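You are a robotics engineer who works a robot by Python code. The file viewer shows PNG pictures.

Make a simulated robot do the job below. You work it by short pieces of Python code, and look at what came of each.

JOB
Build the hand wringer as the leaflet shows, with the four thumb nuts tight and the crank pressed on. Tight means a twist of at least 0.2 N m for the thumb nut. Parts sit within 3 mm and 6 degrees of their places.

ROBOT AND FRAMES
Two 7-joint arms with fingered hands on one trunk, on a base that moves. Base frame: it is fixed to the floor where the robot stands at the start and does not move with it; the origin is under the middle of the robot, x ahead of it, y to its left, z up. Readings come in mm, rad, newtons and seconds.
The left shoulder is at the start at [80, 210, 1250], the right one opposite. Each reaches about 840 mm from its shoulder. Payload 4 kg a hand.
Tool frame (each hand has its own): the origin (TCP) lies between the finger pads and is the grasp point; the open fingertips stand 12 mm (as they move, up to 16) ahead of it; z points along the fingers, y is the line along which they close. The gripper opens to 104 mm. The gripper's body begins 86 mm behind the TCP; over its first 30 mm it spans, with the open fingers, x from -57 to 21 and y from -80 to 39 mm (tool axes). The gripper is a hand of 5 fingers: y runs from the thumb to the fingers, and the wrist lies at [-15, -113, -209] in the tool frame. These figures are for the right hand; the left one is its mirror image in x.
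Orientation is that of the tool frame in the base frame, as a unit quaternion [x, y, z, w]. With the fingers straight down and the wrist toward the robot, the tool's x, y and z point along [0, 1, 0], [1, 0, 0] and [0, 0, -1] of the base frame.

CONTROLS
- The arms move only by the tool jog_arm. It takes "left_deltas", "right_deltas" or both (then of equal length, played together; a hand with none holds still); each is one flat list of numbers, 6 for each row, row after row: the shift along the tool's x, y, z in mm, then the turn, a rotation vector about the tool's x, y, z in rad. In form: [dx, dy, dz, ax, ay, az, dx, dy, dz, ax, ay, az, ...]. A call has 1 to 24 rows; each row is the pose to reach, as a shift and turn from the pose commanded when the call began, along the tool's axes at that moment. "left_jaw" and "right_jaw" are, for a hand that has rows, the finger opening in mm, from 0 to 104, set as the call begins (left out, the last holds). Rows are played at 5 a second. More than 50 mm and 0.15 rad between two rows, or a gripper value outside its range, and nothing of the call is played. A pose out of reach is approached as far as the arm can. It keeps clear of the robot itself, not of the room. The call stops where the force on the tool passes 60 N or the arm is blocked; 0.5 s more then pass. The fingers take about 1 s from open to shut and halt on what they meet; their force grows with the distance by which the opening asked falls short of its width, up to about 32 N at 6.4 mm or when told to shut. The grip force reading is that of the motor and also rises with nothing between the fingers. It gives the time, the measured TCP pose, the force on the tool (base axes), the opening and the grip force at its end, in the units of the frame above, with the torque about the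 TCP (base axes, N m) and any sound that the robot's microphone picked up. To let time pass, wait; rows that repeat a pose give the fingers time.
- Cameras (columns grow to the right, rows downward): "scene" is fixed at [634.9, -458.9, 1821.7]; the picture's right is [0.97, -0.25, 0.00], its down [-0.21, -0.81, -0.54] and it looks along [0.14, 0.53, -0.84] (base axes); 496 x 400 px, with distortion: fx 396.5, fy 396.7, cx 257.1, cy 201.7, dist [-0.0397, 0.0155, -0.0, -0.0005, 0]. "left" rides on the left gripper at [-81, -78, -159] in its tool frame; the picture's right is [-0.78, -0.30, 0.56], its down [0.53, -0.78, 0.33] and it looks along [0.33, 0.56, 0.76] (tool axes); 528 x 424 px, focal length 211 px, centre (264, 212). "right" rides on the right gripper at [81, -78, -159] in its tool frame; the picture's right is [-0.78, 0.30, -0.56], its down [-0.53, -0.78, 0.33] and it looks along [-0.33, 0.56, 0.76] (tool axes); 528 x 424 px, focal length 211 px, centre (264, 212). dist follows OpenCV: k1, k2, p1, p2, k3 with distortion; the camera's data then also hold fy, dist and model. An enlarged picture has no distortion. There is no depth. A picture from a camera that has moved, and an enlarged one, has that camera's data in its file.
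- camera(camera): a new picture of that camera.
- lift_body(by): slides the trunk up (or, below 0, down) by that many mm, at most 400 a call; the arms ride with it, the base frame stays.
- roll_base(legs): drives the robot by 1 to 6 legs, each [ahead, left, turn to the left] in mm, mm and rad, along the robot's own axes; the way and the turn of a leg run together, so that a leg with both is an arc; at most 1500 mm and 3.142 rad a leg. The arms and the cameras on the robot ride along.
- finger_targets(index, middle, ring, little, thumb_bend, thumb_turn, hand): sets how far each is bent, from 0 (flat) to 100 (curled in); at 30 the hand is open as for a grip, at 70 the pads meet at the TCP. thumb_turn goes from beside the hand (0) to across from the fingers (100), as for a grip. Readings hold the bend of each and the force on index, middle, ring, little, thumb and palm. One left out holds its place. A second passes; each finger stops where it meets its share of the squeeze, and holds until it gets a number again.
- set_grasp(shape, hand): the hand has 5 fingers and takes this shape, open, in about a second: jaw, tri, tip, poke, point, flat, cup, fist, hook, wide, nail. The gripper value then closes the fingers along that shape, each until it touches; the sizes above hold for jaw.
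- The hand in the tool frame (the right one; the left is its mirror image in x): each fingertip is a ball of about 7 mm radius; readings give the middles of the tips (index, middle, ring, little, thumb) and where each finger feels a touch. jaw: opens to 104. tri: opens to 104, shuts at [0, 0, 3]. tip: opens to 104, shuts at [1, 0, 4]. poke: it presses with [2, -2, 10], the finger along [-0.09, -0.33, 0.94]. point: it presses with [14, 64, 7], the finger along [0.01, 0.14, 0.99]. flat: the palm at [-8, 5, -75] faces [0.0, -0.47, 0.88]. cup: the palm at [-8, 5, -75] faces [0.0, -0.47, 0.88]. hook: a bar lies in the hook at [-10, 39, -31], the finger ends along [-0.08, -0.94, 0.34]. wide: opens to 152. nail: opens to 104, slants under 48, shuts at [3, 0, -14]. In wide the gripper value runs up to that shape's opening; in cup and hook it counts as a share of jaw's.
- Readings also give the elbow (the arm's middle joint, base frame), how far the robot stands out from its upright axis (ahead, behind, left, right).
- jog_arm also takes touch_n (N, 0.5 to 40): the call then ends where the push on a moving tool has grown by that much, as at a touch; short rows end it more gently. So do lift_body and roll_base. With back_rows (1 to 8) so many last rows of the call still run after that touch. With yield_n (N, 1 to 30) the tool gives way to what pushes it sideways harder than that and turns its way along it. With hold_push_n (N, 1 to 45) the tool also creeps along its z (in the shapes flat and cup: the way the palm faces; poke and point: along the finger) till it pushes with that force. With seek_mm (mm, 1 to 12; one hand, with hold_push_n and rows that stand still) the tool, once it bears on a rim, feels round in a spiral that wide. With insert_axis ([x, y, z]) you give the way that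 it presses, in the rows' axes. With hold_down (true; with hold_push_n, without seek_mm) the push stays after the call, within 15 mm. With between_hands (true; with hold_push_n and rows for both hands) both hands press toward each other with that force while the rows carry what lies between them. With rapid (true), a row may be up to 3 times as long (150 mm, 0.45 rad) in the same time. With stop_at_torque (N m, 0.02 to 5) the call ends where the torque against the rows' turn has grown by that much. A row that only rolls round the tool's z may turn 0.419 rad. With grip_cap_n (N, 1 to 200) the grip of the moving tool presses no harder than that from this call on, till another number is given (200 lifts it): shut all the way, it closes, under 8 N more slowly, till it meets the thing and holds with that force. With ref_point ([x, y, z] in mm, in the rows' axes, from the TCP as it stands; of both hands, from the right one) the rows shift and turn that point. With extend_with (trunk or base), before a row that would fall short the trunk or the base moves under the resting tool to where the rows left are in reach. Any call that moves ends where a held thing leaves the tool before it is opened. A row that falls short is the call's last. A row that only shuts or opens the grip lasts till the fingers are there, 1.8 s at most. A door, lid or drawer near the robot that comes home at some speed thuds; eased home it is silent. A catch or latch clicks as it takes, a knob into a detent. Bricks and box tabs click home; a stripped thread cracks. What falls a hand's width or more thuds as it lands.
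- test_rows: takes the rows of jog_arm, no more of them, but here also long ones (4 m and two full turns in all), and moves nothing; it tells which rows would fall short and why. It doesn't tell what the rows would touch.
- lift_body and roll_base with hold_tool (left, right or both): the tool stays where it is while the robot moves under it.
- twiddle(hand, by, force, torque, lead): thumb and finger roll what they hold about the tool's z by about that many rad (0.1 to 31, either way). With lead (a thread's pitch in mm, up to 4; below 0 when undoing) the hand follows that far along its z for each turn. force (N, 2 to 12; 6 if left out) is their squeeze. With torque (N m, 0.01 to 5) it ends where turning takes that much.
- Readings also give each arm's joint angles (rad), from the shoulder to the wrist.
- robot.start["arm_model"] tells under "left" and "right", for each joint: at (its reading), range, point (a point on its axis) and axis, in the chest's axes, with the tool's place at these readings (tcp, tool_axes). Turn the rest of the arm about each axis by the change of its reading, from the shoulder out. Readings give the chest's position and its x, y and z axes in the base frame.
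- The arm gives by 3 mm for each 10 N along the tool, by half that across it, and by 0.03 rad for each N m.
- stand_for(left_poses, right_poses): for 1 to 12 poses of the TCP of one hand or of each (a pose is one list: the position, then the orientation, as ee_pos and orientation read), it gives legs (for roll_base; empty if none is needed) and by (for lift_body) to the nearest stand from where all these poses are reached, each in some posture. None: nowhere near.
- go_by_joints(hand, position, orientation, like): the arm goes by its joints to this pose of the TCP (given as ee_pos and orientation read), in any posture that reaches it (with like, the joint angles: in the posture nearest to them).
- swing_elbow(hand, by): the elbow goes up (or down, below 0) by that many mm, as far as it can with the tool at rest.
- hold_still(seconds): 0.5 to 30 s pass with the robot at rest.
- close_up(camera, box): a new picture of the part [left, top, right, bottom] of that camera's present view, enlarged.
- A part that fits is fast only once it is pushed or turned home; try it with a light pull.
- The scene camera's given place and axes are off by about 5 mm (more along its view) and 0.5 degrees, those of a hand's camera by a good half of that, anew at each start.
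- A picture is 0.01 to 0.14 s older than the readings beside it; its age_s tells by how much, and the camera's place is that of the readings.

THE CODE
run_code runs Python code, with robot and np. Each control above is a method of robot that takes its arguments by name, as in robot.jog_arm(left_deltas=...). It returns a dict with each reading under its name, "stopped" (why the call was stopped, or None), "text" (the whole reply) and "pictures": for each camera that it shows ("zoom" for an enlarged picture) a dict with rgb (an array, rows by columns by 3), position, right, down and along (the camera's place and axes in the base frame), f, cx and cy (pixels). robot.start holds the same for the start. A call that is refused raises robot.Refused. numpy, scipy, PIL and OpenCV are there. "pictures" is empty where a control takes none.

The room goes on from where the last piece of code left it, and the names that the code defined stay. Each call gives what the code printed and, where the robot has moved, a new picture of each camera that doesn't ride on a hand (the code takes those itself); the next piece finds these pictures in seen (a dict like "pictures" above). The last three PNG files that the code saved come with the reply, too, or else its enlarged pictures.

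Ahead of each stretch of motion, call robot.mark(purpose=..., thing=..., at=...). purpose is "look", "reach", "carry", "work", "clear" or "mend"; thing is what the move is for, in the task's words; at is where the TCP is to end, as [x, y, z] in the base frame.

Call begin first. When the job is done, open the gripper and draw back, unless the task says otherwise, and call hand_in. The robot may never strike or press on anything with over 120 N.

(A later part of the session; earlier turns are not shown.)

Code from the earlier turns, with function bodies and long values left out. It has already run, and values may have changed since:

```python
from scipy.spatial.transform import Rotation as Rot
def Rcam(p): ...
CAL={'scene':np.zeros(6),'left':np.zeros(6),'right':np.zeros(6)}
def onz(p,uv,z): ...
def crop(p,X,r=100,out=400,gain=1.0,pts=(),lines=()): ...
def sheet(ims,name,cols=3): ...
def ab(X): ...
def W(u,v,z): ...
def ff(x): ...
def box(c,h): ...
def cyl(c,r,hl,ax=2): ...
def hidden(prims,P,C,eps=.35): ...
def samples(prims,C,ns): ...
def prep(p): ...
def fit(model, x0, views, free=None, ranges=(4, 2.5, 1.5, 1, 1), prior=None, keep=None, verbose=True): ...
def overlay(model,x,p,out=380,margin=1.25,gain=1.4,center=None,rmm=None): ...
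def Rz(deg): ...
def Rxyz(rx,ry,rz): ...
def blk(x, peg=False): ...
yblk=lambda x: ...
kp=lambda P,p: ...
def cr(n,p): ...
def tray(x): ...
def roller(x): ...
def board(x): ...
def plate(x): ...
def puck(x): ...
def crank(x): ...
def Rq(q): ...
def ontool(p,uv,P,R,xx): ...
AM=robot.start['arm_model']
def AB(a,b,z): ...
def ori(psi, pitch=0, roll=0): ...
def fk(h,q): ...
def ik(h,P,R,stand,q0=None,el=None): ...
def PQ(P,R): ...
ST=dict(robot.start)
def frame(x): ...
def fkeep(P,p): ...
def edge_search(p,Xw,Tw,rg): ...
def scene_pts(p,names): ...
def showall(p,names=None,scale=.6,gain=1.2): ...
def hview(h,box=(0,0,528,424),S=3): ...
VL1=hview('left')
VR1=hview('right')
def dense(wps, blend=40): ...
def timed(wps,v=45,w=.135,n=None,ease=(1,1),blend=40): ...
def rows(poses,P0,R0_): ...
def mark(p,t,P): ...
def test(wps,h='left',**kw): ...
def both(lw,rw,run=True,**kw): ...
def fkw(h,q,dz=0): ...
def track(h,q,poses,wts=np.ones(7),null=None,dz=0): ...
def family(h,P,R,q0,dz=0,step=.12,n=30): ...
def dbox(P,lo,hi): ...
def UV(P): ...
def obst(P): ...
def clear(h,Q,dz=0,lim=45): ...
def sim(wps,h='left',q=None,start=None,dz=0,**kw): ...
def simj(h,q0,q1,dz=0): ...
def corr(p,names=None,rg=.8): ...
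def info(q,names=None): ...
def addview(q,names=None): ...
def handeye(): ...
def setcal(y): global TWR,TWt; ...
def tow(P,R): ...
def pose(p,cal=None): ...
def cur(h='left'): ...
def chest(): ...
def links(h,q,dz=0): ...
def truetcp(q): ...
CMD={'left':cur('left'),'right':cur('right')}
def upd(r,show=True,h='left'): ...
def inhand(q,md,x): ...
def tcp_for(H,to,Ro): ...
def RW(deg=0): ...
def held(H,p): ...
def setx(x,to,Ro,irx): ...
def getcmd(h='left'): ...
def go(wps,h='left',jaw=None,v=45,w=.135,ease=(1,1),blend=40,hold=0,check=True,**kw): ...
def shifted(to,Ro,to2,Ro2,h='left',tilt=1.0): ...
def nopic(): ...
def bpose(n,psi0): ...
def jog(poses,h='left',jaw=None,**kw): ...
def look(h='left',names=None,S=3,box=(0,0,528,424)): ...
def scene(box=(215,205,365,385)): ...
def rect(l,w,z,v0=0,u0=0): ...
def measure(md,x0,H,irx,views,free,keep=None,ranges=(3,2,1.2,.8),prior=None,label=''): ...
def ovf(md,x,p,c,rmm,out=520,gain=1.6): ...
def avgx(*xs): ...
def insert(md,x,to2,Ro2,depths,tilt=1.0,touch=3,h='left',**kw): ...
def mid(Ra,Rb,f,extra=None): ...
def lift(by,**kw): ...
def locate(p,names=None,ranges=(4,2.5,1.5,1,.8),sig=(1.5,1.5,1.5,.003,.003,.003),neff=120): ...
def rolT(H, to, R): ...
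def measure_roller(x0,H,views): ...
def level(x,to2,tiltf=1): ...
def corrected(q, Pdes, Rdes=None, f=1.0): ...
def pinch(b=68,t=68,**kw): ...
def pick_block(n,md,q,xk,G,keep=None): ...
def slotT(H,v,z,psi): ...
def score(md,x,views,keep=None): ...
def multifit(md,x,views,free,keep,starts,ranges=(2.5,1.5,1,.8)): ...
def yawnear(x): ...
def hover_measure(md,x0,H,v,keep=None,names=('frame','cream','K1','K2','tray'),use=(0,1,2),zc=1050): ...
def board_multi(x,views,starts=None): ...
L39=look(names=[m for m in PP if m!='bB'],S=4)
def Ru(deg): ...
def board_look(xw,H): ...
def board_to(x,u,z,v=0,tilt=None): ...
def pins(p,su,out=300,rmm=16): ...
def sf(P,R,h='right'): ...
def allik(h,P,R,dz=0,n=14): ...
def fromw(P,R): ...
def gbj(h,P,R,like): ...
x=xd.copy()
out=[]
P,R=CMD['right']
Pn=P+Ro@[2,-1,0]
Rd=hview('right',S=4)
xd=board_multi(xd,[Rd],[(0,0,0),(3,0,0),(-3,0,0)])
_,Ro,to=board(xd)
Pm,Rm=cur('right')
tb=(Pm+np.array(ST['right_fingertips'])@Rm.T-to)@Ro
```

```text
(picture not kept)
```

```python
r=upd(robot.finger_targets(index=68,middle=68,thumb_bend=50,thumb_turn=100,hand='right'),h='right');print(ST['right_fingertips'],ST['right_bend'],ST.get('right_touch'))
Rd=hview('right',S=4)
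xd=board_multi(xd,[Rd],[(0,0,0),(3,0,0),(-3,0,0)]);_,Ro,to=board(xd);Pm,Rm=cur('right');print((Pm+np.array(ST['right_fingertips'])@Rm.T-to)@Ro)
sheet([crop(Rd,to,170,600,1.3),overlay(board,xd,Rd,600,1.1)],'a.png')
```

```text
t 212.4 | ab [  21.5 -379.3  263.2] uvz [-699.5 -128.4  263.2] F [-0.4, 0.2, 0.4] w 37.4 ff [1.5, 1.0, 0.1, 0.0, 2.2, 0.1] el [ -52. -415.  733.]
[[6.1, 14.9, 5.4], [-11.9, 16.0, 6.4], [-27.4, 35.3, 0.3], [-42.2, 42.7, -11.5], [1.2, -37.0, 2.0]] [62.0, 62.0, 48.0, 45.0, 50.0, 99.0] [[6.4, 9.1, 5.4], [-11.8, 9.2, 6.1], None, None, [0.7, -29.1, 3.8]]
   [0.63] ab [  22.82 -386.23  259.85] uvz [-697.81 -135.19  259.85] yaw 31.56 [0.24 0.15]
   [0.63] ab [  22.82 -386.24  259.86] uvz [-697.81 -135.2   259.86] yaw 31.56 [0.23 0.15]
[[ -4.82  22.01  -1.72]
 [ 13.19  22.98  -2.66]
 [ 28.84  42.     3.91]
 [ 43.68  49.    15.9 ]
 [ -0.38 -29.99   0.52]]
at 212 s; pictures: scene, a.png
```

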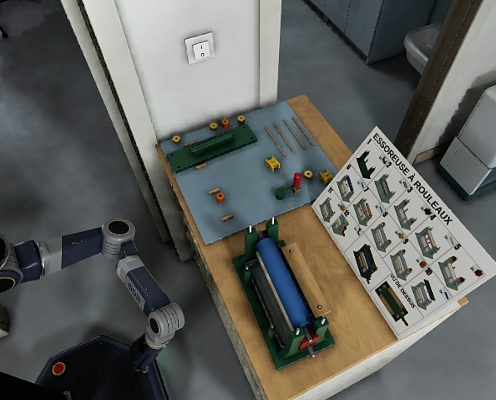

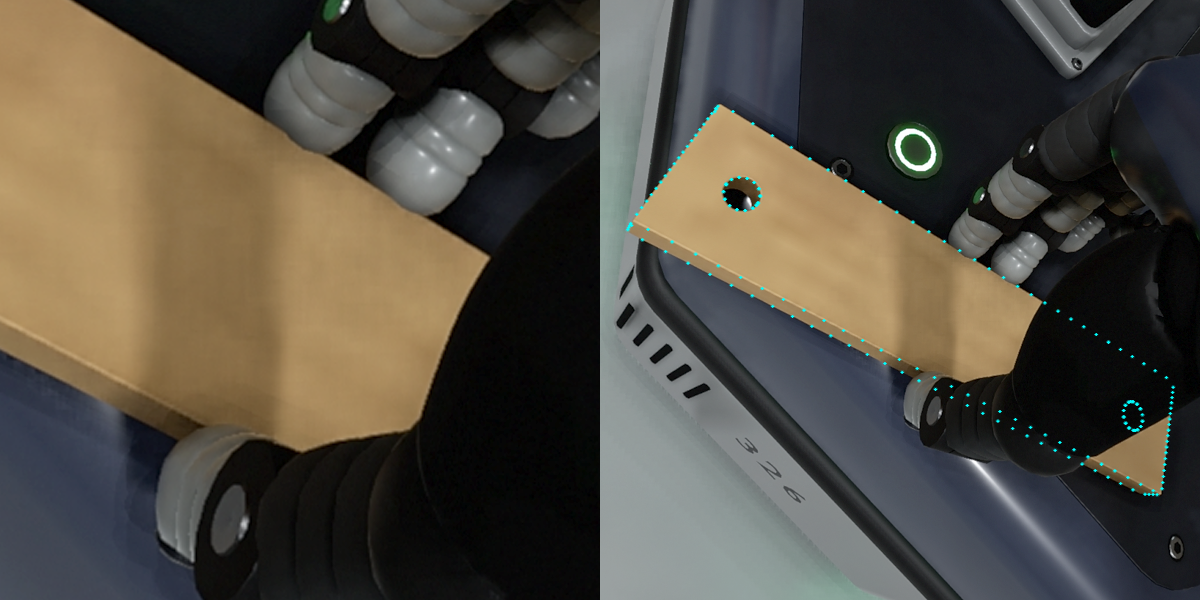

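```python
def tipcrop(p,tips,P,R,c,r=170,out=600):
    X=P+np.array(tips)@R.T;C=pose(p)[0];ln=[]
    for x in X:
        d=(x-C)/np.linalg.norm(x-C);e1=np.cross(d,[0,0,1]);e1/=np.linalg.norm(e1);e2=np.cross(d,e1);th=np.linspace(0,2*np.pi,25);ln.append(list(x+7*(np.outer(np.cos(th),e1)+np.outer(np.sin(th),e2))))
    return crop(p,c,r,out,1.3,lines=ln)
a=tipcrop(Rd,ST['right_fingertips'],Pm,Rm,to)
Pt,Rt=truetcp(L39);b=tipcrop(L39,[[-6.7,21.2,4.7],[10.8,20.3,5.9],[27.2,30.5,1.4],[41.8,34.9,-12.9],[-1.0,-30.8,2.8]],Pt,Rt,Pt+Rt@[0,-5,0])
sheet([a,b],'a.png')
```

```text
at 212 s; pictures: a.png
```

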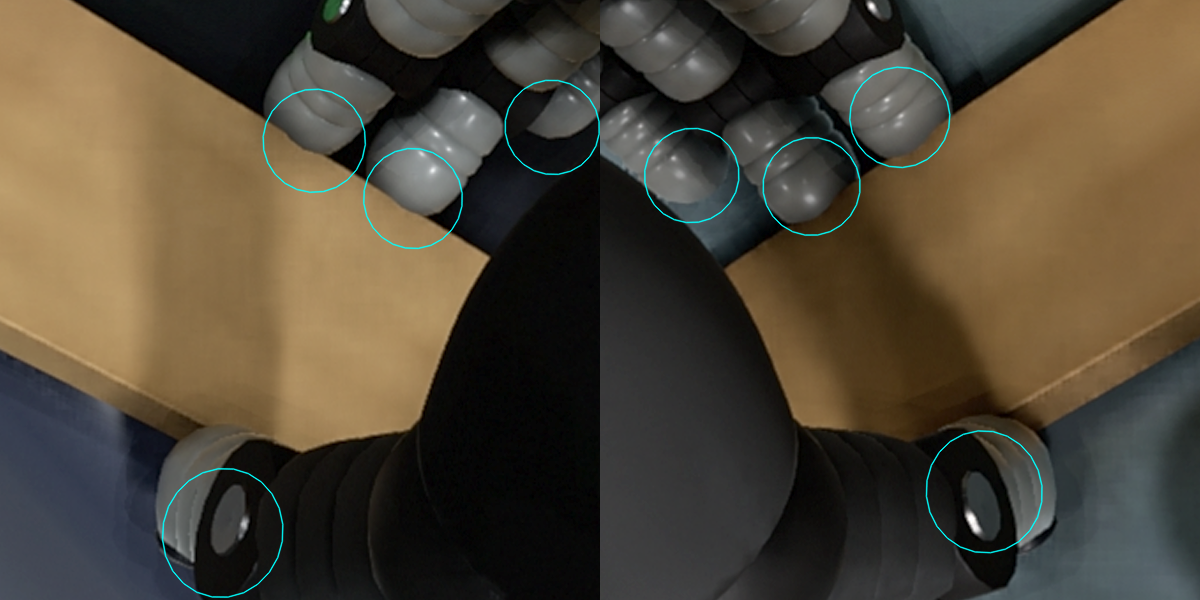

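```python
for p in (VL1,VR1,Rd):
    print(p['cam'],(np.array(p['position'])-p['tcp'])@p['Rt'],p['cx'],p['cy'],p['f'])
tl=[[-6.0,58.5,3.2],[11,59,4.2],[27.5,59.5,-0.3],[43,57,-19],[0.1,-59.2,2.2]];tr=(np.array(tl)*[-1,1,1]).tolist()
Pl_,Rl_=tow(VL1['tcp'],VL1['Rt']);Pr_,Rr_=tow(VR1['tcp'],VR1['Rt'])
ims=[]
for tp,r_ in(([0,55,0],70),([0,-55,0],90)):
    ims+=[tipcrop(VL1,tl,Pl_,Rl_,Pl_+Rl_@tp,r_,450)[:,::-1],tipcrop(VR1,tr,Pr_,Rr_,Pr_+Rr_@tp,r_,450)]
sheet(ims,'a.png',4)
```

```text
left [ -81.6   -78.03 -158.88] 792 636 632.4000000000001
right [  80.13  -79.11 -159.78] 792 636 632.4000000000001
right [  82.26  -77.42 -159.1 ] 1056 848 843.2
at 212 s; pictures: a.png
```

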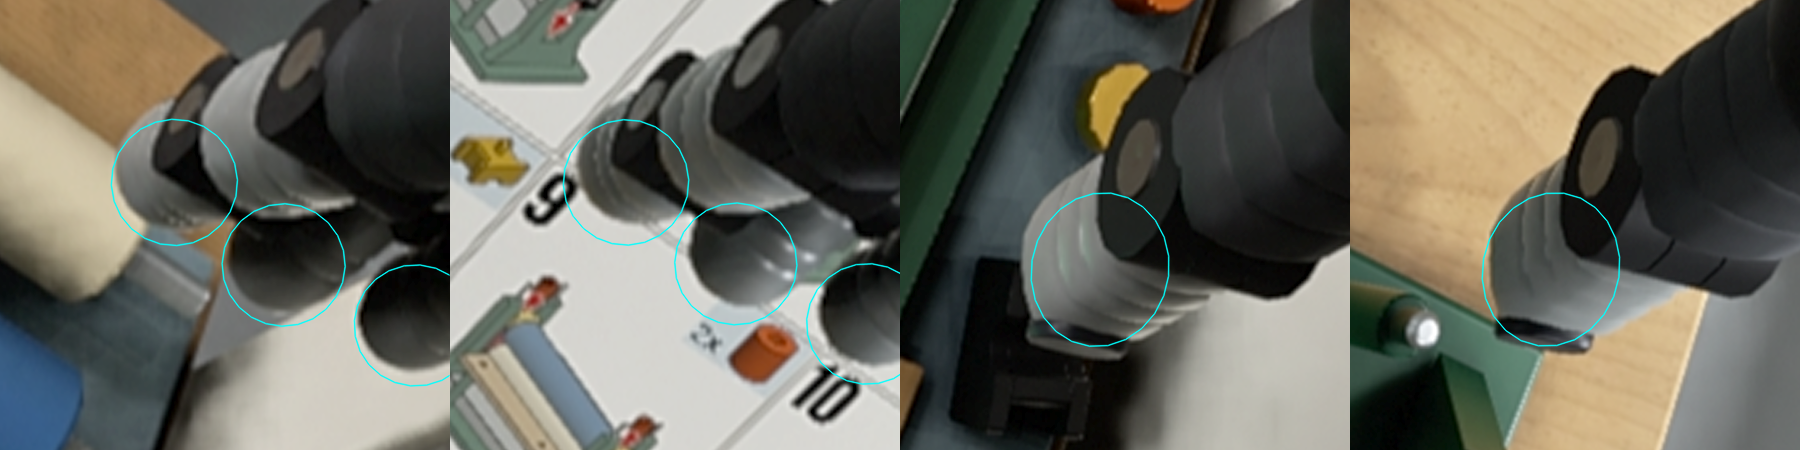

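```python
NOM={}
allv=[v['raw'] if 'raw' in v else v for v in globals().values() if isinstance(v,dict) and (('raw' in v and 'Rt' in v['raw']) or ('Rt' in v and 'rgb' in v))]
for h in('left','right'):
    vs=[v for v in allv if v['cam']==h];ps_=np.array([(np.array(v['position'])-v['tcp'])@v['Rt'] for v in vs]);Rm_=Rot.from_matrix([v['Rt'].T@Rcam(v) for v in vs]).mean().as_matrix()
    NOM[h]=(ps_.mean(0),Rm_);print(h,len(vs),ps_.mean(0),ps_.std(0))
def truetcp(q):
    h=q['raw']['cam'] if 'raw' in q else q['cam'];C,R=pose(q);c=CAL[h];Rn=R@Rot.from_rotvec(c[3:]).as_matrix().T;Cn=C-Rn@c[:3];Rt=Rn@NOM[h][1].T
    return Cn-Rt@NOM[h][0],Rt
def held(H,p): P,R=truetcp(p);return P+R@H[0],R@H[1]
H=inhand(Rd,board,xd);print('H',H[0],Rot.from_matrix(H[1]).as_euler('xyz',degrees=True))
r=upd(robot.finger_targets(index=68,middle=68,thumb_bend=53,hand='right'),h='right');print(ST['right_fingertips'])
P,R=CMD['right'];mark('mend','fallen wooden board (lift it)',P+[0,0,30])
r=jog([(P+[0,0,d],R) for d in (5,12,21,27,30)],h='right');print(ST['right_fingertips'])
Rd=hview('right',S=4);x=setx(xd,*held(H,Rd),(7,8))
xd=board_multi(x,[Rd],[(0,0,0),(3,0,0),(-3,0,0),(0,2,0),(0,-2,0)]);H=inhand(Rd,board,xd);print('H',H[0],Rot.from_matrix(H[1]).as_euler('xyz',degrees=True))
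sheet([overlay(board,xd,Rd,600,1.1)],'a.png')
```

```text
left 46 [ -81.06  -78.32 -159.92] [0.88 0.72 0.84]
right 32 [  82.12  -78.66 -159.55] [0.9  0.66 0.27]
H [ 0.38 -8.81  2.7 ] [178.57   0.03 179.6 ]
t 213.3 | ab [  21.4 -379.6  263.4] uvz [-699.7 -128.7  263.4] F [0.4, 0.2, 0.6] w 35.4 ff [3.9, 4.9, 0.1, 0.0, 9.3, 0.0] el [ -52. -415.  733.]
[[6.1, 14.9, 5.4], [-10.6, 16.3, 6.0], [-27.4, 35.3, 0.3], [-42.2, 42.7, -11.5], [-1.6, -35.0, 2.7]]
t 214.7 | ab [  21.4 -380.8  293.4] uvz [-699.5 -129.8  293.4] F [0.9, -0.2, -0.1] w 28.2 ff [2.3, 2.3, 0.0, 0.0, 5.0, 0.0] el [ -75. -415.  753.]
[[6.3, 13.3, 5.6], [-10.7, 12.6, 5.1], [-27.4, 35.3, 0.3], [-42.2, 42.7, -11.5], [-1.2, -29.8, 3.1]]
   [0.67] ab [  23.36 -389.93  286.95] uvz [-697.03 -138.85  286.95] yaw 30.94 [ 9.6  -2.51]
   [0.67] ab [  23.36 -389.93  286.94] uvz [-697.04 -138.85  286.94] yaw 30.94 [ 9.61 -2.52]
H [  0.58 -10.75   5.68] [-172.15    2.75 -179.87]
at 215 s; pictures: scene, a.png
```

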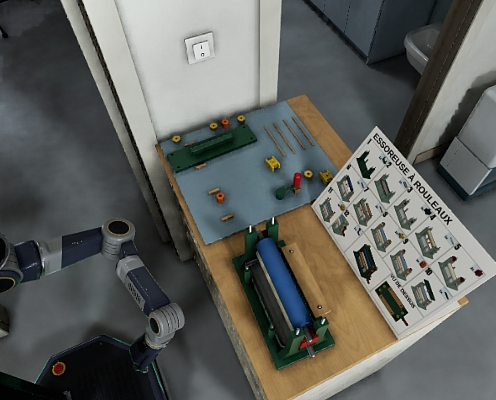

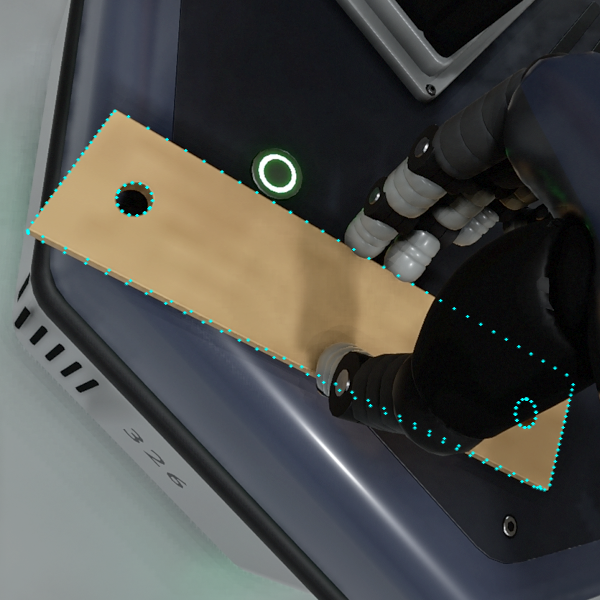

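```python
import inspect
from PIL import Image
vR=hview('right',(0,0,528,424),3)
Image.fromarray(vR['rgb']).save('a.png')
r=robot.camera(camera='left');Image.fromarray(r['pictures']['left']['rgb']).resize((1056,848)).save('b.png')
r=robot.camera(camera='scene');Image.fromarray(r['pictures']['scene']['rgb']).resize((992,800)).save('c.png')
```

```text
at 215 s; pictures: a.png, b.png, c.png
```

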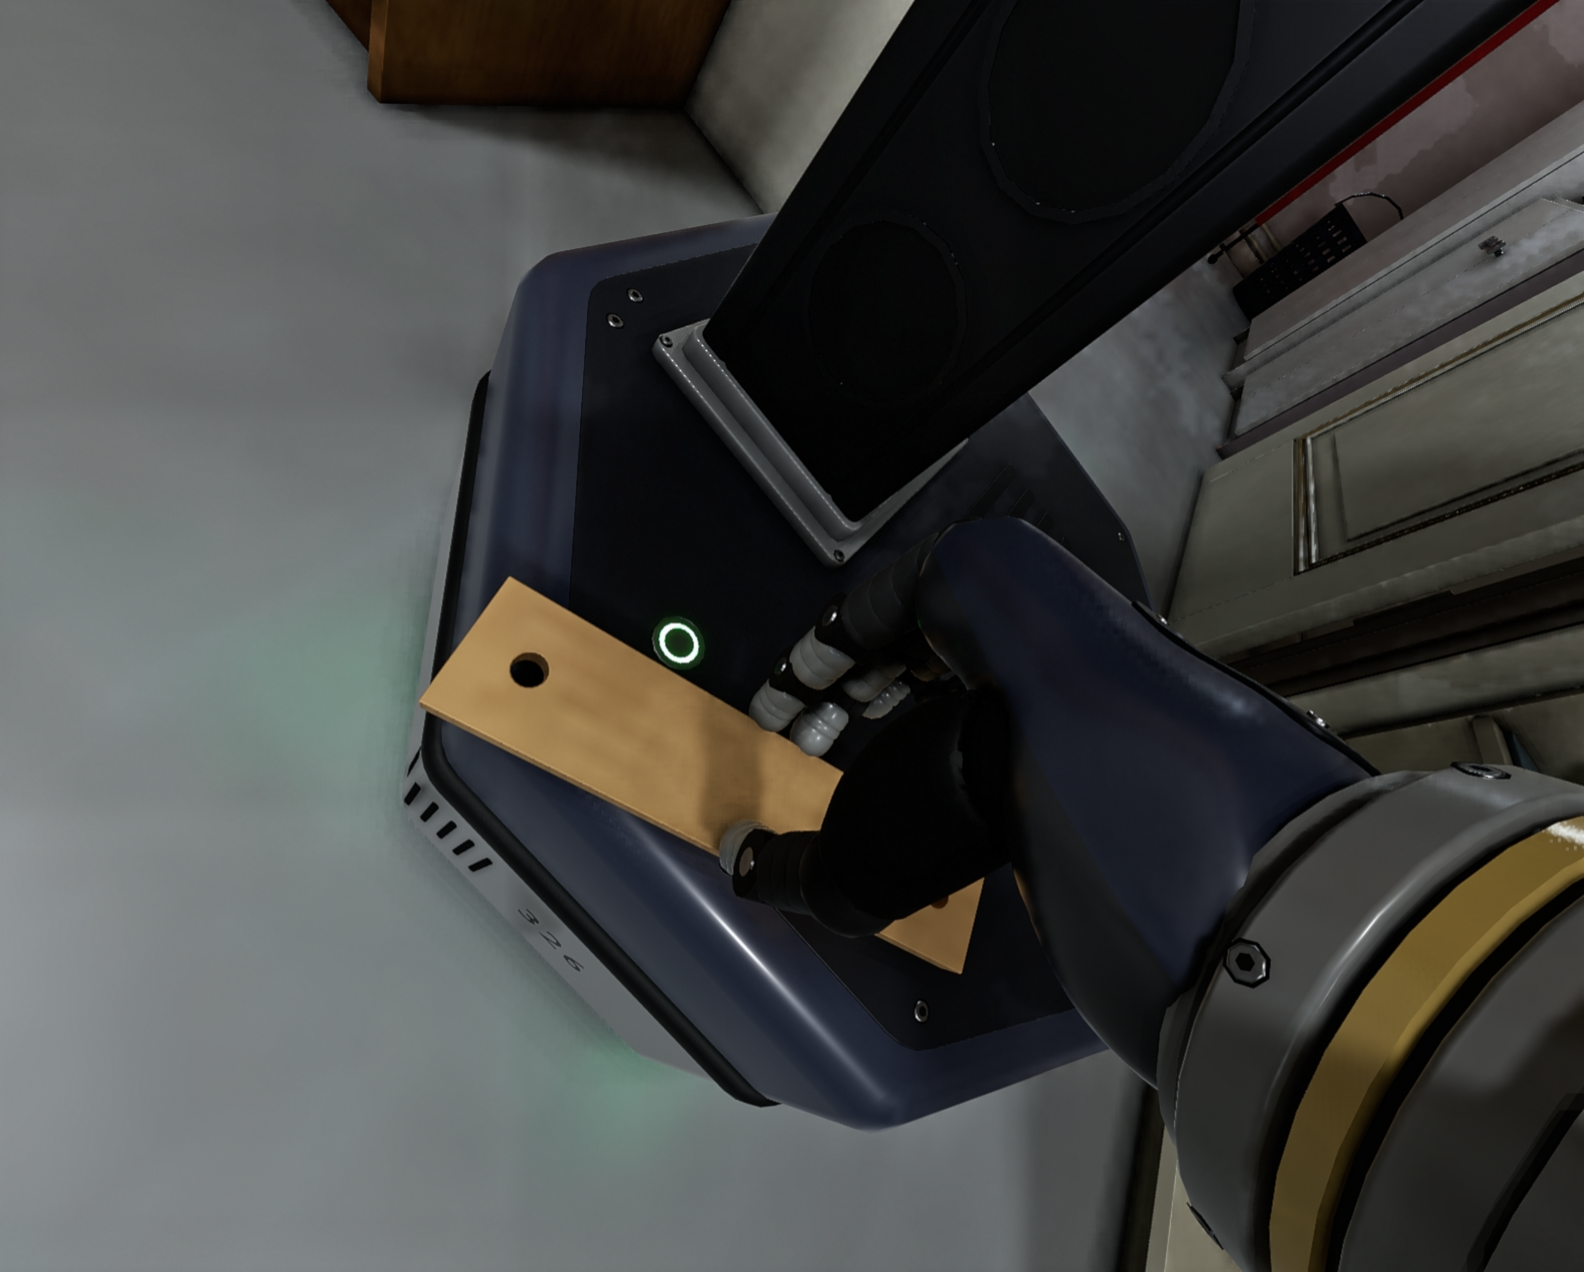

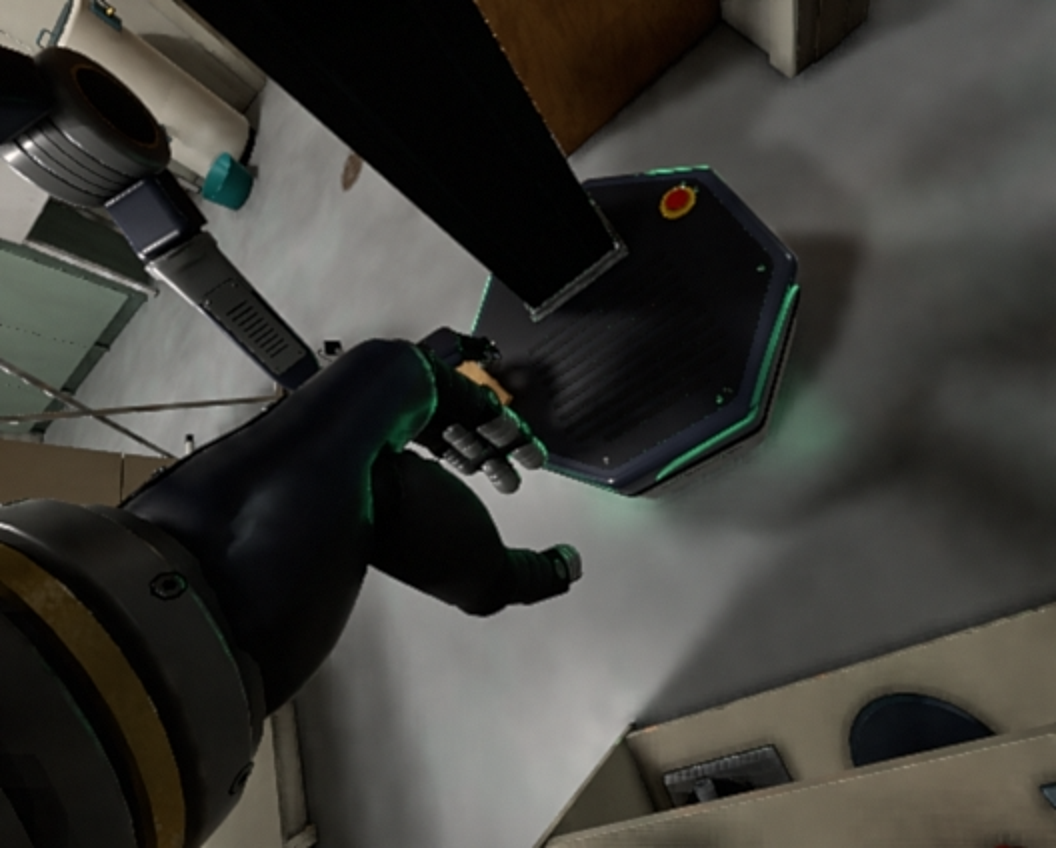

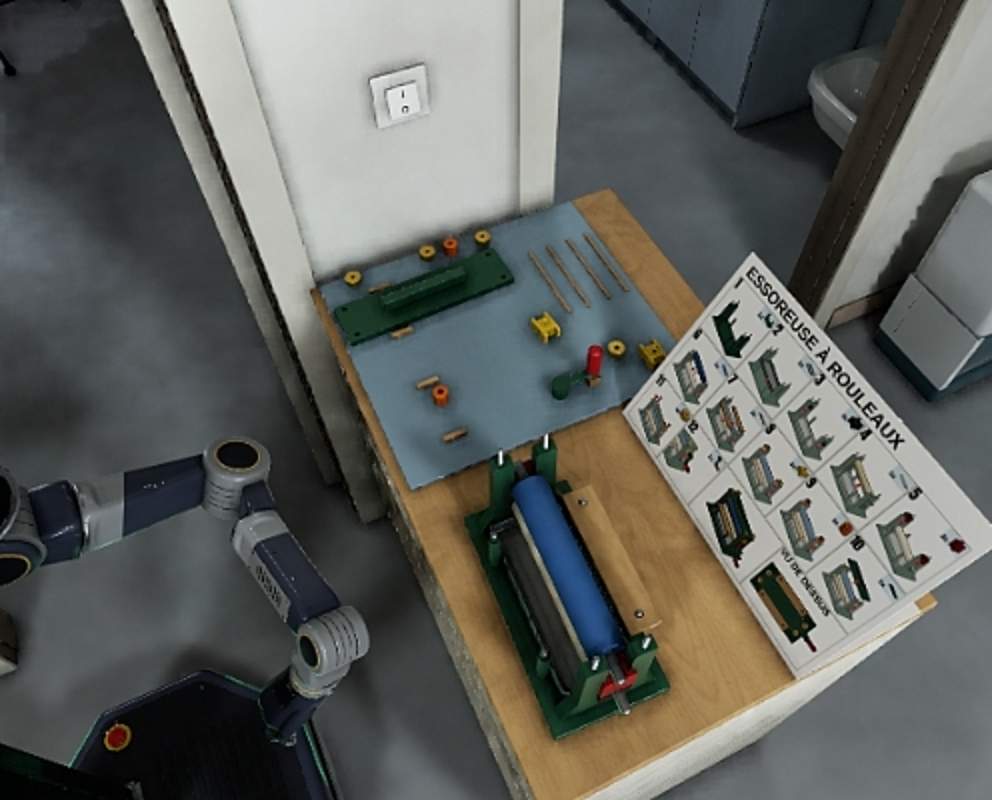

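```python
r=robot.close_up(camera='right',box=[215,215,325,305]);Image.fromarray(r['pictures']['zoom']['rgb']).resize((1100,900)).save('a.png')
r=robot.close_up(camera='left',box=[200,150,290,230]);Image.fromarray(r['pictures']['zoom']['rgb']).resize((1100,900)).save('b.png')
CMD['right']=getcmd('right');CMD['left']=getcmd('left')
P,R=CMD['right'];print(ab(P),R, cur('right'))
print(H if 'H' in globals() else None)
```

```text
[  21.58 -380.42  293.63] [[-0.86 -0.52 -0.01]
 [-0.52  0.86  0.02]
 [-0.    0.03 -1.  ]] (array([  96.92, -368.87,  293.43]), array([[-0.86, -0.51, -0.02],
       [-0.51,  0.86,  0.03],
       [ 0.  ,  0.03, -1.  ]]))
(array([  0.58, -10.75,   5.68]), array([[-1.  ,  0.  ,  0.05],
       [-0.  ,  0.99, -0.14],
       [-0.05, -0.14, -0.99]]))
at 215 s; pictures: scene, a.png, b.png
```

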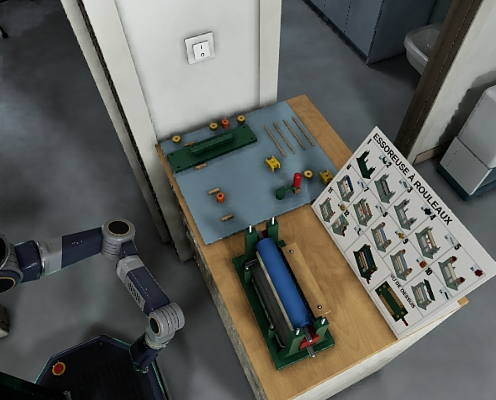

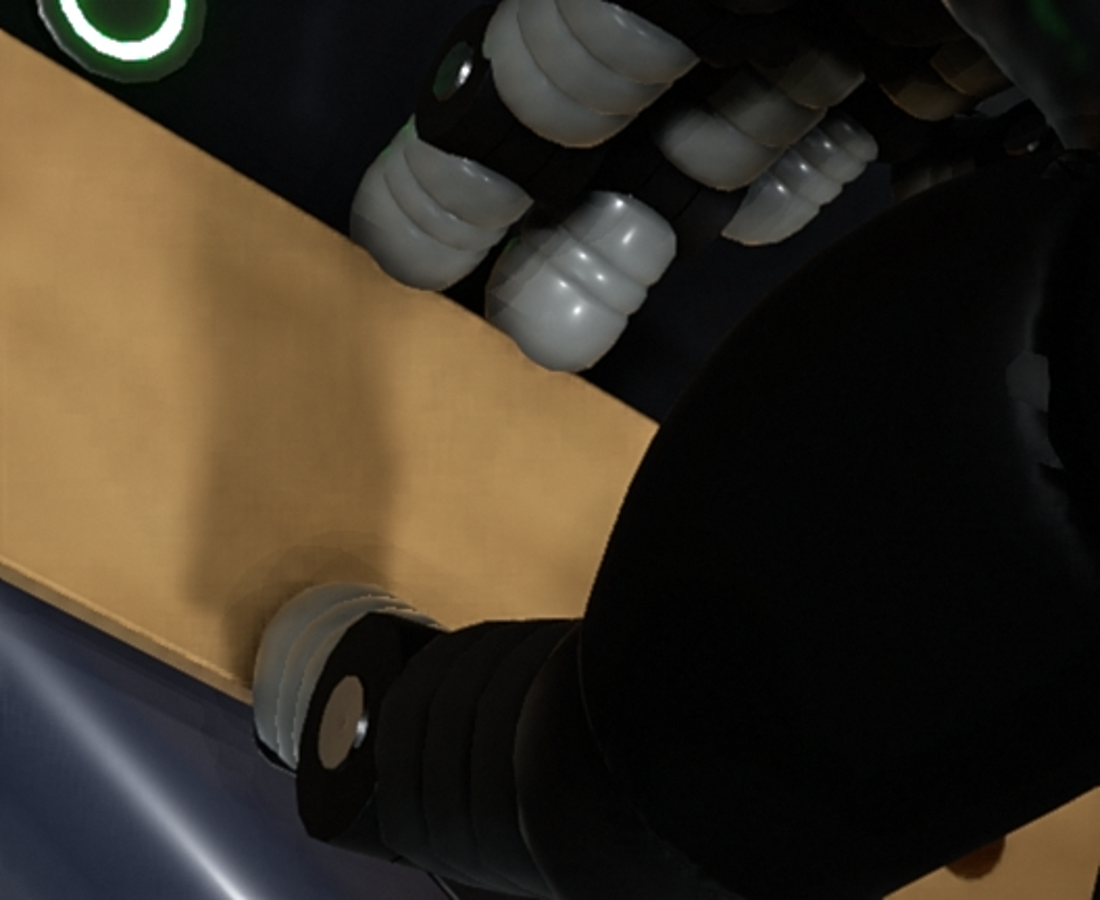

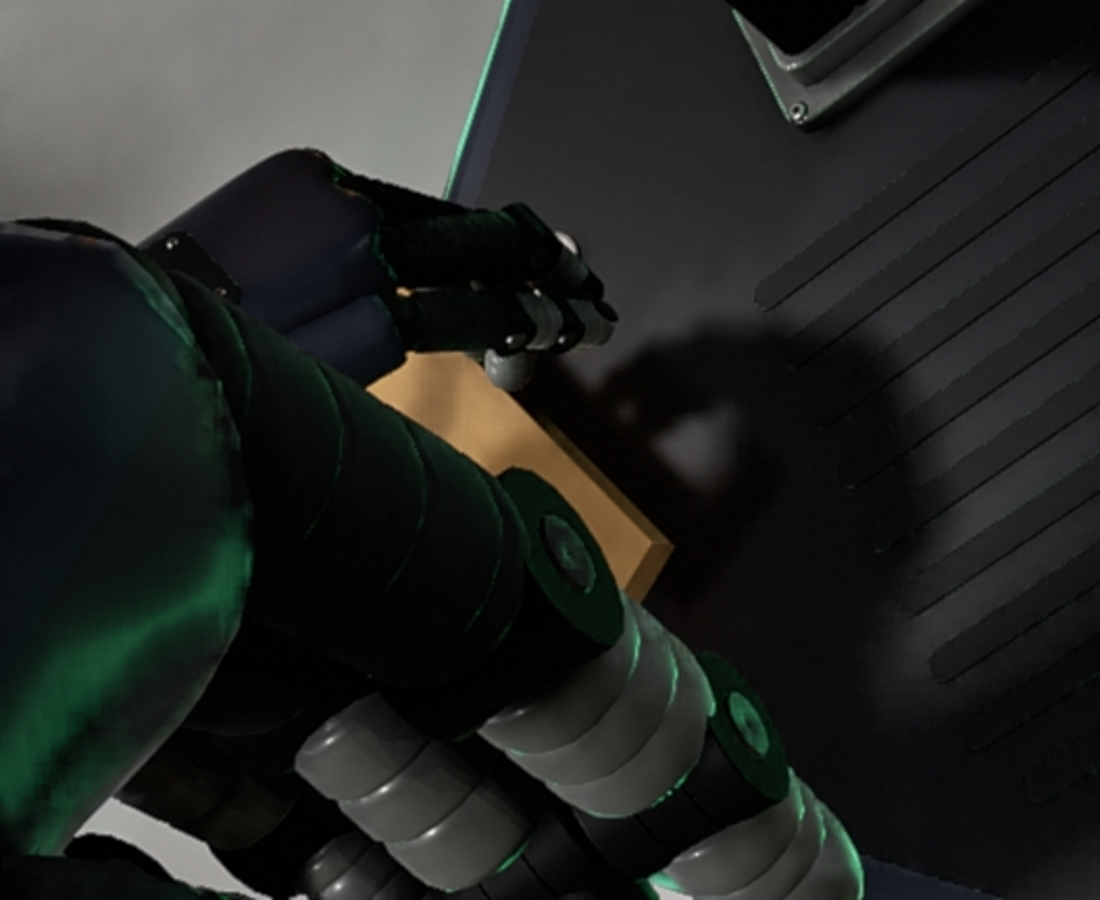

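```python
import re
P0,R0c=CMD['right']
def probe(P,R):
    t=robot.test_rows(right_deltas=rows([(P,R)],*CMD['right']))['text'].split('\n')[0]
    m=re.search(r'short by ([\d.]+) mm',t);return (float(m.group(1)) if m else 0,t)
print(probe(AB(21.4,-380.8,255),R0c))
yd=R0c[:,1].copy();yd[2]=0;yd/=np.linalg.norm(yd)
for s in (0,-10,-20,-30,-40,-50,-60,-70,-80,-100):
    out=[]
    for pit in (1.5,15,-15):
        R=ori(109.8,pit)
        P=P0+yd*s;P[2]=245
        out.append(245+probe(P,R)[0])
    print(s,np.round(ab(P),0),out)
# deck outline from the picture
for nm,uv in dict(c1=(590,290),c2=(570,600),c3=(905,1045),c4=(775,915),btn=(678,643),scr=(922,1011),hl1=(690,900),hl2=(815,1035)).items():
    print(nm,np.round(ab(onz(vR,np.array(uv,float),250.3)),1))
```

```text
(11.0, "right hand would fall short: row 1 (row 1: the arm would meet the robot's body; short by 11.0 mm and 0.0 rad; no clear posture reaches the last pose from here; it does with the base 141.0 mm ahead and 141.0 to the left and the trunk moved by -150.0; with extend_with the robot looks for a place from which the rows are in reach)")
0 [  22. -380.  245.] [266.0, 269.0, 268.0]
-10 [  25. -390.  245.] [266.0, 270.0, 269.0]
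-20 [  28. -399.  245.] [268.0, 271.0, 270.0]
-30 [  32. -409.  245.] [269.0, 273.0, 272.0]
-40 [  35. -418.  245.] [271.0, 276.0, 275.0]
-50 [  38. -428.  245.] [274.0, 280.0, 278.0]
-60 [  42. -437.  245.] [278.0, 284.0, 281.0]
-70 [  45. -446.  245.] [281.0, 288.0, 285.0]
-80 [  49. -456.  245.] [285.0, 280.0, 289.0]
-100 [  55. -475.  245.] [291.0, 287.0, 296.0]
c1 [-169.  -265.8  250.3]
c2 [ -62.  -373.8  250.3]
c3 [ 138.7 -391.8  250.3]
c4 [  67.4 -395.3  250.3]
btn [ -26.5 -351.8  250.3]
scr [ 139.9 -377.5  250.3]
hl1 [  39.4 -413.3  250.3]
hl2 [ 103.6 -413.2  250.3]
at 215 s; pictures: scene
```

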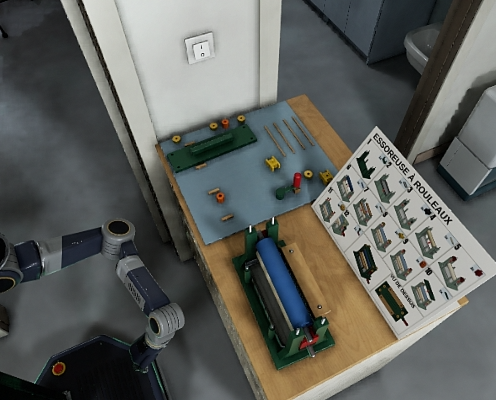

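```python
def probe2(P,R,h='right',zh=310):
    Ph=P.copy();Ph[2]=zh
    t=robot.test_rows(**{h+'_deltas':rows([(Ph,R),(P,R)],*CMD[h])})['text'].split('\n')[0]
    m=re.search(r'short by ([\d.]+) mm',t);return P[2]+(float(m.group(1)) if m else 0),t
tips=np.array(ST['right_fingertips'])
for s in (0,-10,-20,-25,-30,-35,-40,-50,-60,-70,-80,-100):
    out=[]
    for pit in (0,20):
        R=ori(109.8,pit)
        P=P0+yd*s;P[2]=230
        z,t=probe2(P,R);P[2]=z
        out.append((z,'thumb',np.round(ab(P+R@tips[4]),1).tolist(),'idx',np.round(ab(P+R@tips[0]),1).tolist(),'body' in t))
    print(s,out)
print(ab(tow(np.array([82.4,-162.8,0]),np.eye(3))[0]))
```

```text
0 [(np.float64(267.0), 'thumb', [32.8, -408.1, 263.9], 'idx', [11.1, -370.0, 261.4], True), (np.float64(276.0), 'thumb', [31.8, -405.4, 262.9], 'idx', [10.8, -369.0, 275.3], True)]
-10 [(np.float64(267.0), 'thumb', [36.2, -417.5, 263.9], 'idx', [14.5, -379.5, 261.4], True), (np.float64(276.0), 'thumb', [35.2, -414.8, 262.9], 'idx', [14.1, -378.4, 275.3], True)]
-20 [(np.float64(267.0), 'thumb', [39.5, -426.9, 263.9], 'idx', [17.9, -388.9, 261.4], True), (np.float64(276.0), 'thumb', [38.6, -424.2, 262.9], 'idx', [17.5, -387.8, 275.3], False)]
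-25 [(np.float64(267.0), 'thumb', [41.2, -431.6, 263.9], 'idx', [19.6, -393.6, 261.4], True), (np.float64(276.0), 'thumb', [40.3, -428.9, 262.9], 'idx', [19.2, -392.5, 275.3], False)]
-30 [(np.float64(267.0), 'thumb', [42.9, -436.3, 263.9], 'idx', [21.2, -398.3, 261.4], True), (np.float64(278.0), 'thumb', [41.9, -433.6, 264.9], 'idx', [20.9, -397.2, 277.3], False)]
-35 [(np.float64(267.0), 'thumb', [44.6, -441.0, 263.9], 'idx', [22.9, -403.0, 261.4], True), (np.float64(279.0), 'thumb', [43.6, -438.3, 265.9], 'idx', [22.6, -402.0, 278.3], False)]
-40 [(np.float64(267.0), 'thumb', [46.3, -445.7, 263.9], 'idx', [24.6, -407.7, 261.4], True), (np.float64(281.0), 'thumb', [45.3, -443.0, 267.9], 'idx', [24.2, -406.7, 280.3], False)]
-50 [(np.float64(266.0), 'thumb', [49.6, -455.1, 262.9], 'idx', [28.0, -417.1, 260.4], True), (np.float64(285.0), 'thumb', [48.7, -452.4, 271.9], 'idx', [27.6, -416.1, 284.3], False)]
-60 [(np.float64(266.0), 'thumb', [53.0, -464.6, 262.9], 'idx', [31.3, -426.5, 260.4], True), (np.float64(288.0), 'thumb', [52.0, -461.9, 274.9], 'idx', [31.0, -425.5, 287.3], False)]
-70 [(np.float64(266.0), 'thumb', [56.4, -474.0, 262.9], 'idx', [34.7, -436.0, 260.4], True), (np.float64(294.0), 'thumb', [55.4, -471.3, 280.9], 'idx', [34.3, -434.9, 293.3], False)]
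-80 [(np.float64(266.0), 'thumb', [59.7, -483.4, 262.9], 'idx', [38.1, -445.4, 260.4], True), (np.float64(296.0), 'thumb', [58.8, -480.7, 282.9], 'idx', [37.7, -444.3, 295.3], False)]
-100 [(np.float64(262.0), 'thumb', [66.5, -502.2, 258.9], 'idx', [44.8, -464.2, 256.4], True), (np.float64(306.0), 'thumb', [65.5, -499.5, 292.9], 'idx', [44.4, -463.2, 305.3], False)]
[  50.12 -172.66   -1.44]
at 215 s; pictures: scene
```

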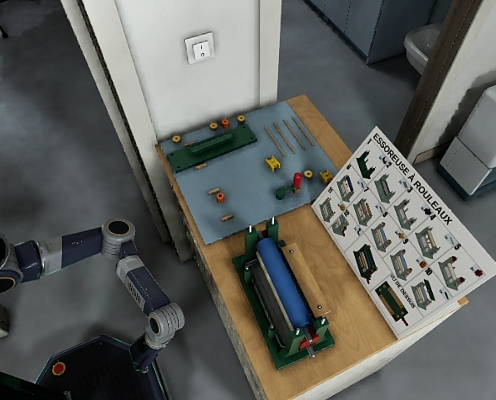

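```python
nopic()
```

```text
at 215 s; pictures: x.png
```

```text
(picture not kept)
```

```python
from contextlib import contextmanager
@contextmanager
def stand(da=0,db=0,dz=0):
    old=list(ST['chest position']);hd=ST['robot x, y, heading'][2]
    ST['chest position']=list(np.array(old)+[da*np.cos(hd)-db*np.sin(hd),da*np.sin(hd)+db*np.cos(hd),dz])
    try: yield
    finally: ST['chest position']=old
print(np.array(AM['right']['range']))
for da,dz in ((260,400),(260,480),(200,400)):
  with stand(da,0,dz):
    for v in (-40,0,40):
        P=W(-58,v,960);R=ori(176.4,-12)
        print('stand',da,dz,'v',v)
        for q,el,mg in allik('right',P,R,n=20):
            print('   ',np.round(q,2).tolist(),np.round(el),round(mg,2),end=' ');clear('right',q[None])
# deck edge: lowest TCP z with the tool at psi 180, hand moved outward at the right side
R=ori(180,0)
for b in (-420,-430,-440,-445,-450,-455,-460,-470,-480,-490):
    z,t=probe2(AB(50,b,240),R);print(b,z,'body' in t, t[:110])
nopic()
```

```text
[[-1.87  1.87]
 [-1.15  2.16]
 [-2.57  2.57]
 [ 0.03  2.57]
 [-2.86  2.86]
 [-2.01  2.01]
 [-3.    3.  ]]
stand 260 400 v -40
    [0.68, 1.2, -1.88, 1.59, 1.56, -1.51, -2.12] [ 601. -579. 1263.] 0.5   right clear: {'cam/frame': (44, 0)} mg 0.50(j6,row 0) end 0.50 el [ 600. -579. 1262.]
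    [0.65, 1.26, -1.94, 1.59, -1.51, 1.44, 1.02] [ 611. -577. 1283.] 0.57   right clear: {'cam/frame': (44, 0)} mg 0.57(j6,row 0) end 0.57 el [ 611. -577. 1282.]
    [-1.0, 1.35, 2.02, 1.59, 1.57, 1.5, -0.57] [ 538. -129. 1310.] 0.51   right clear: {'cam/frame': (44, 0)} mg 0.51(j6,row 0) end 0.51 el [ 538. -129. 1310.]
    [-1.02, 1.31, 1.98, 1.59, -1.53, -1.54, 2.57] [ 531. -129. 1297.] 0.43   right clear: {'cam/frame': (44, 0)} mg 0.43(j7,row 0) end 0.43 el [ 531. -129. 1297.]
stand 260 400 v 0
    [0.55, 1.18, -1.84, 1.54, 1.57, -1.5, -2.05] [ 621. -550. 1257.] 0.5   right clear: {} mg 0.50(j6,row 0) end 0.50 el [ 621. -550. 1255.]
    [-1.09, 1.33, 1.99, 1.54, -1.52, -1.55, 2.69] [ 513. -118. 1303.] 0.31   right clear: {} mg 0.31(j7,row 0) end 0.31 el [ 513. -118. 1303.]
    [0.52, 1.25, -1.91, 1.54, -1.49, 1.43, 1.09] [ 632. -548. 1278.] 0.58   right clear: {} mg 0.58(j6,row 0) end 0.58 el [ 632. -548. 1277.]
    [-1.08, 1.37, 2.03, 1.54, 1.58, 1.51, -0.45] [ 519. -119. 1315.] 0.5   right clear: {} mg 0.50(j6,row 0) end 0.50 el [ 519. -119. 1315.]
stand 260 400 v 40
    [0.41, 1.16, -1.79, 1.48, 1.58, -1.5, -1.99] [ 639. -517. 1251.] 0.51   right clear: {'wrist/frame': (34, 0)} mg 0.51(j6,row 0) end 0.51 el [ 639. -517. 1250.]
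    [-1.14, 1.38, 2.02, 1.48, 1.59, 1.52, -0.33] [ 503. -111. 1319.] 0.48   right clear: {'wrist/frame': (34, 0)} mg 0.48(j6,row 0) end 0.48 el [ 503. -111. 1318.]
    [-1.15, 1.35, 1.99, 1.48, -1.52, -1.56, 2.82] [ 498. -111. 1308.] 0.19   right clear: {'wrist/frame': (34, 0)} mg 0.19(j7,row 0) end 0.19 el [ 498. -111. 1308.]
    [0.39, 1.23, -1.87, 1.48, -1.48, 1.42, 1.15] [ 650. -515. 1274.] 0.58   right clear: {'wrist/frame': (34, 0)} mg 0.58(j6,row 0) end 0.58 el [ 649. -515. 1273.]
stand 260 480 v -40
    [0.68, 0.96, -1.88, 1.4, 1.34, -1.48, -2.24] [ 576. -559. 1280.] 0.53   right clear: {'cam/frame': (44, 0)} mg 0.53(j6,row 0) end 0.53 el [ 576. -558. 1279.]
    [-1.0, 1.11, 2.03, 1.4, -1.36, -1.46, 2.65] [ 527. -149. 1321.] 0.35   right clear: {'cam/frame': (44, 0)} mg 0.35(j7,row 0) end 0.35 el [ 527. -149. 1321.]
    [0.64, 1.04, -1.96, 1.4, -1.7, 1.4, 0.92] [ 592. -560. 1301.] 0.6   right clear: {'cam/frame': (44, 0)} mg 0.60(j6,row 0) end 0.60 el [ 591. -560. 1299.]
    [-0.99, 1.12, 2.04, 1.4, 1.76, 1.45, -0.49] [ 530. -149. 1325.] 0.52   right clear: {'cam/frame': (44, 0)} mg 0.52(j3,row 0) end 0.52 el [ 530. -149. 1324.]
stand 260 480 v 0
    [0.54, 0.94, -1.83, 1.35, 1.36, -1.47, -2.17] [ 595. -531. 1275.] 0.53   right clear: {} mg 0.53(j6,row 0) end 0.53 el [ 594. -530. 1274.]
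    [0.51, 1.03, -1.91, 1.35, -1.68, 1.39, 0.99] [ 611. -531. 1297.] 0.62   right clear: {} mg 0.62(j6,row 0) end 0.62 el [ 611. -531. 1296.]
    [-1.06, 1.13, 2.03, 1.35, -1.37, -1.47, 2.76] [ 513. -138. 1327.] 0.24   right clear: {} mg 0.24(j7,row 0) end 0.24 el [ 513. -138. 1327.]
    [-1.06, 1.13, 2.04, 1.35, 1.77, 1.46, -0.38] [ 514. -138. 1329.] 0.53   right clear: {} mg 0.53(j3,row 0) end 0.53 el [ 514. -138. 1329.]
stand 260 480 v 40
    [0.39, 0.93, -1.76, 1.28, 1.37, -1.46, -2.11] [ 611. -499. 1272.] 0.54   right clear: {'wrist/frame': (34, 0)} mg 0.54(j6,row 0) end 0.54 el [ 611. -499. 1271.]
    [-1.11, 1.15, 2.03, 1.28, -1.38, -1.46, 2.88] [ 502. -130. 1334.] 0.12   right clear: {'wrist/frame': (34, 0)} mg 0.12(j7,row 0) end 0.12 el [ 502. -130. 1334.]
    [-1.11, 1.15, 2.03, 1.28, 1.77, 1.47, -0.26] [ 501. -130. 1333.] 0.54   right clear: {'wrist/frame': (34, 0)} mg 0.54(j3,row 0) end 0.54 el [ 501. -130. 1333.]
    [0.37, 1.02, -1.87, 1.28, -1.65, 1.38, 1.04] [ 628. -499. 1295.] 0.63   right clear: {'wrist/frame': (34, 0)} mg 0.63(j6,row 0) end 0.63 el [ 628. -498. 1294.]
stand 200 400 v -40
    [0.56, 1.21, -1.79, 1.34, 1.6, -1.56, -2.26] [ 562. -554. 1265.] 0.44   right clear: {'cam/frame': (44, 0)} mg 0.44(j6,row 0) end 0.44 el [ 562. -554. 1264.]
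    [-0.87, 1.29, 1.89, 1.34, -1.56, -1.6, 2.68] [ 507. -153. 1290.] 0.33   right clear: {'cam/frame': (44, 0)} mg 0.33(j7,row 0) end 0.33 el [ 507. -153. 1290.]
    [-0.85, 1.34, 1.95, 1.34, 1.51, 1.54, -0.47] [ 515. -154. 1306.] 0.46   right clear: {'cam/frame': (44, 0)} mg 0.46(j6,row 0) end 0.46 el [ 515. -154. 1306.]
    [0.54, 1.27, -1.87, 1.34, -1.46, 1.5, 0.87] [ 571. -553. 1285.] 0.51   right clear: {'cam/frame': (44, 0)} mg 0.51(j6,row 0) end 0.51 el [ 570. -553. 1284.]
stand 200 400 v 0
    [0.44, 1.19, -1.75, 1.3, 1.61, -1.56, -2.2] [ 578. -525. 1260.] 0.45   right clear: {} mg 0.45(j6,row 0) end 0.45 el [ 578. -525. 1259.]
    [0.42, 1.27, -1.85, 1.29, -1.43, 1.48, 0.93] [ 588. -524. 1283.] 0.52   right clear: {} mg 0.52(j6,row 0) end 0.52 el [ 588. -524. 1282.]
    [-0.91, 1.35, 1.95, 1.29, 1.53, 1.56, -0.35] [ 500. -143. 1309.] 0.45   right clear: {} mg 0.45(j6,row 0) end 0.45 el [ 500. -143. 1309.]
    [-0.93, 1.3, 1.89, 1.3, -1.55, -1.61, 2.79] [ 493. -142. 1294.] 0.22   right clear: {} mg 0.22(j7,row 0) end 0.22 el [ 493. -142. 1294.]
stand 200 400 v 40
    [0.32, 1.18, -1.71, 1.23, 1.61, -1.56, -2.15] [ 592. -494. 1256.] 0.45   right clear: {'wrist/frame': (34, 0)} mg 0.45(j6,row 0) end 0.45 el [ 592. -494. 1255.]
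    [0.3, 1.26, -1.82, 1.23, -1.42, 1.48, 0.98] [ 602. -491. 1280.] 0.53   right clear: {'wrist/frame': (34, 0)} mg 0.53(j6,row 0) end 0.53 el [ 601. -492. 1279.]
    [-0.96, 1.35, 1.95, 1.23, 1.55, 1.57, -0.24] [ 487. -134. 1310.] 0.44   right clear: {'wrist/frame': (34, 0)} mg 0.44(j6,row 0) end 0.44 el [ 487. -134. 1310.]
    [-0.98, 1.31, 1.89, 1.23, -1.53, -1.61, 2.9] [ 481. -134. 1297.] 0.1   right clear: {'wrist/frame': (34, 0)} mg 0.10(j7,row 0) end 0.10 el [ 481. -134. 1297.]
-420 266.0 True right hand would fall short: row 2 (row 2: the arm would meet the robot's body; short by 26.0 mm and 0.0 rad; 
-430 266.0 True right hand would fall short: row 2 (row 2: the arm would meet the robot's body; short by 26.0 mm and 0.0 rad; 
-440 266.0 True right hand would fall short: row 2 (row 2: the arm would meet the robot's body; short by 26.0 mm and 0.0 rad; 
-445 266.0 True right hand would fall short: row 2 (row 2: the arm would meet the robot's body; short by 26.0 mm and 0.0 rad; 
-450 266.0 True right hand would fall short: row 2 (row 2: the arm would meet the robot's body; short by 26.0 mm and 0.0 rad; 
-455 266.0 True right hand would fall short: row 2 (row 2: the arm would meet the robot's body; short by 26.0 mm and 0.0 rad; 
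-460 265.0 True right hand would fall short: row 2 (row 2: the arm would meet the robot's body; short by 25.0 mm and 0.0 rad; 
-470 262.0 True right hand would fall short: row 2 (row 2: the arm would meet the robot's body; short by 22.0 mm and 0.0 rad; 
-480 247.0 True right hand would fall short: row 2 (row 2: the arm would meet the robot's body; short by 7.0 mm and 0.0 rad; n
-490 243.0 True right hand would fall short: row 2 (row 2: the arm would meet the robot's body; short by 3.0 mm and 0.0 rad; n
at 215 s; pictures: scene, x.png
```

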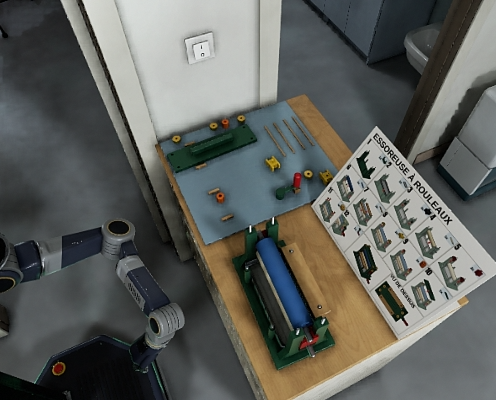

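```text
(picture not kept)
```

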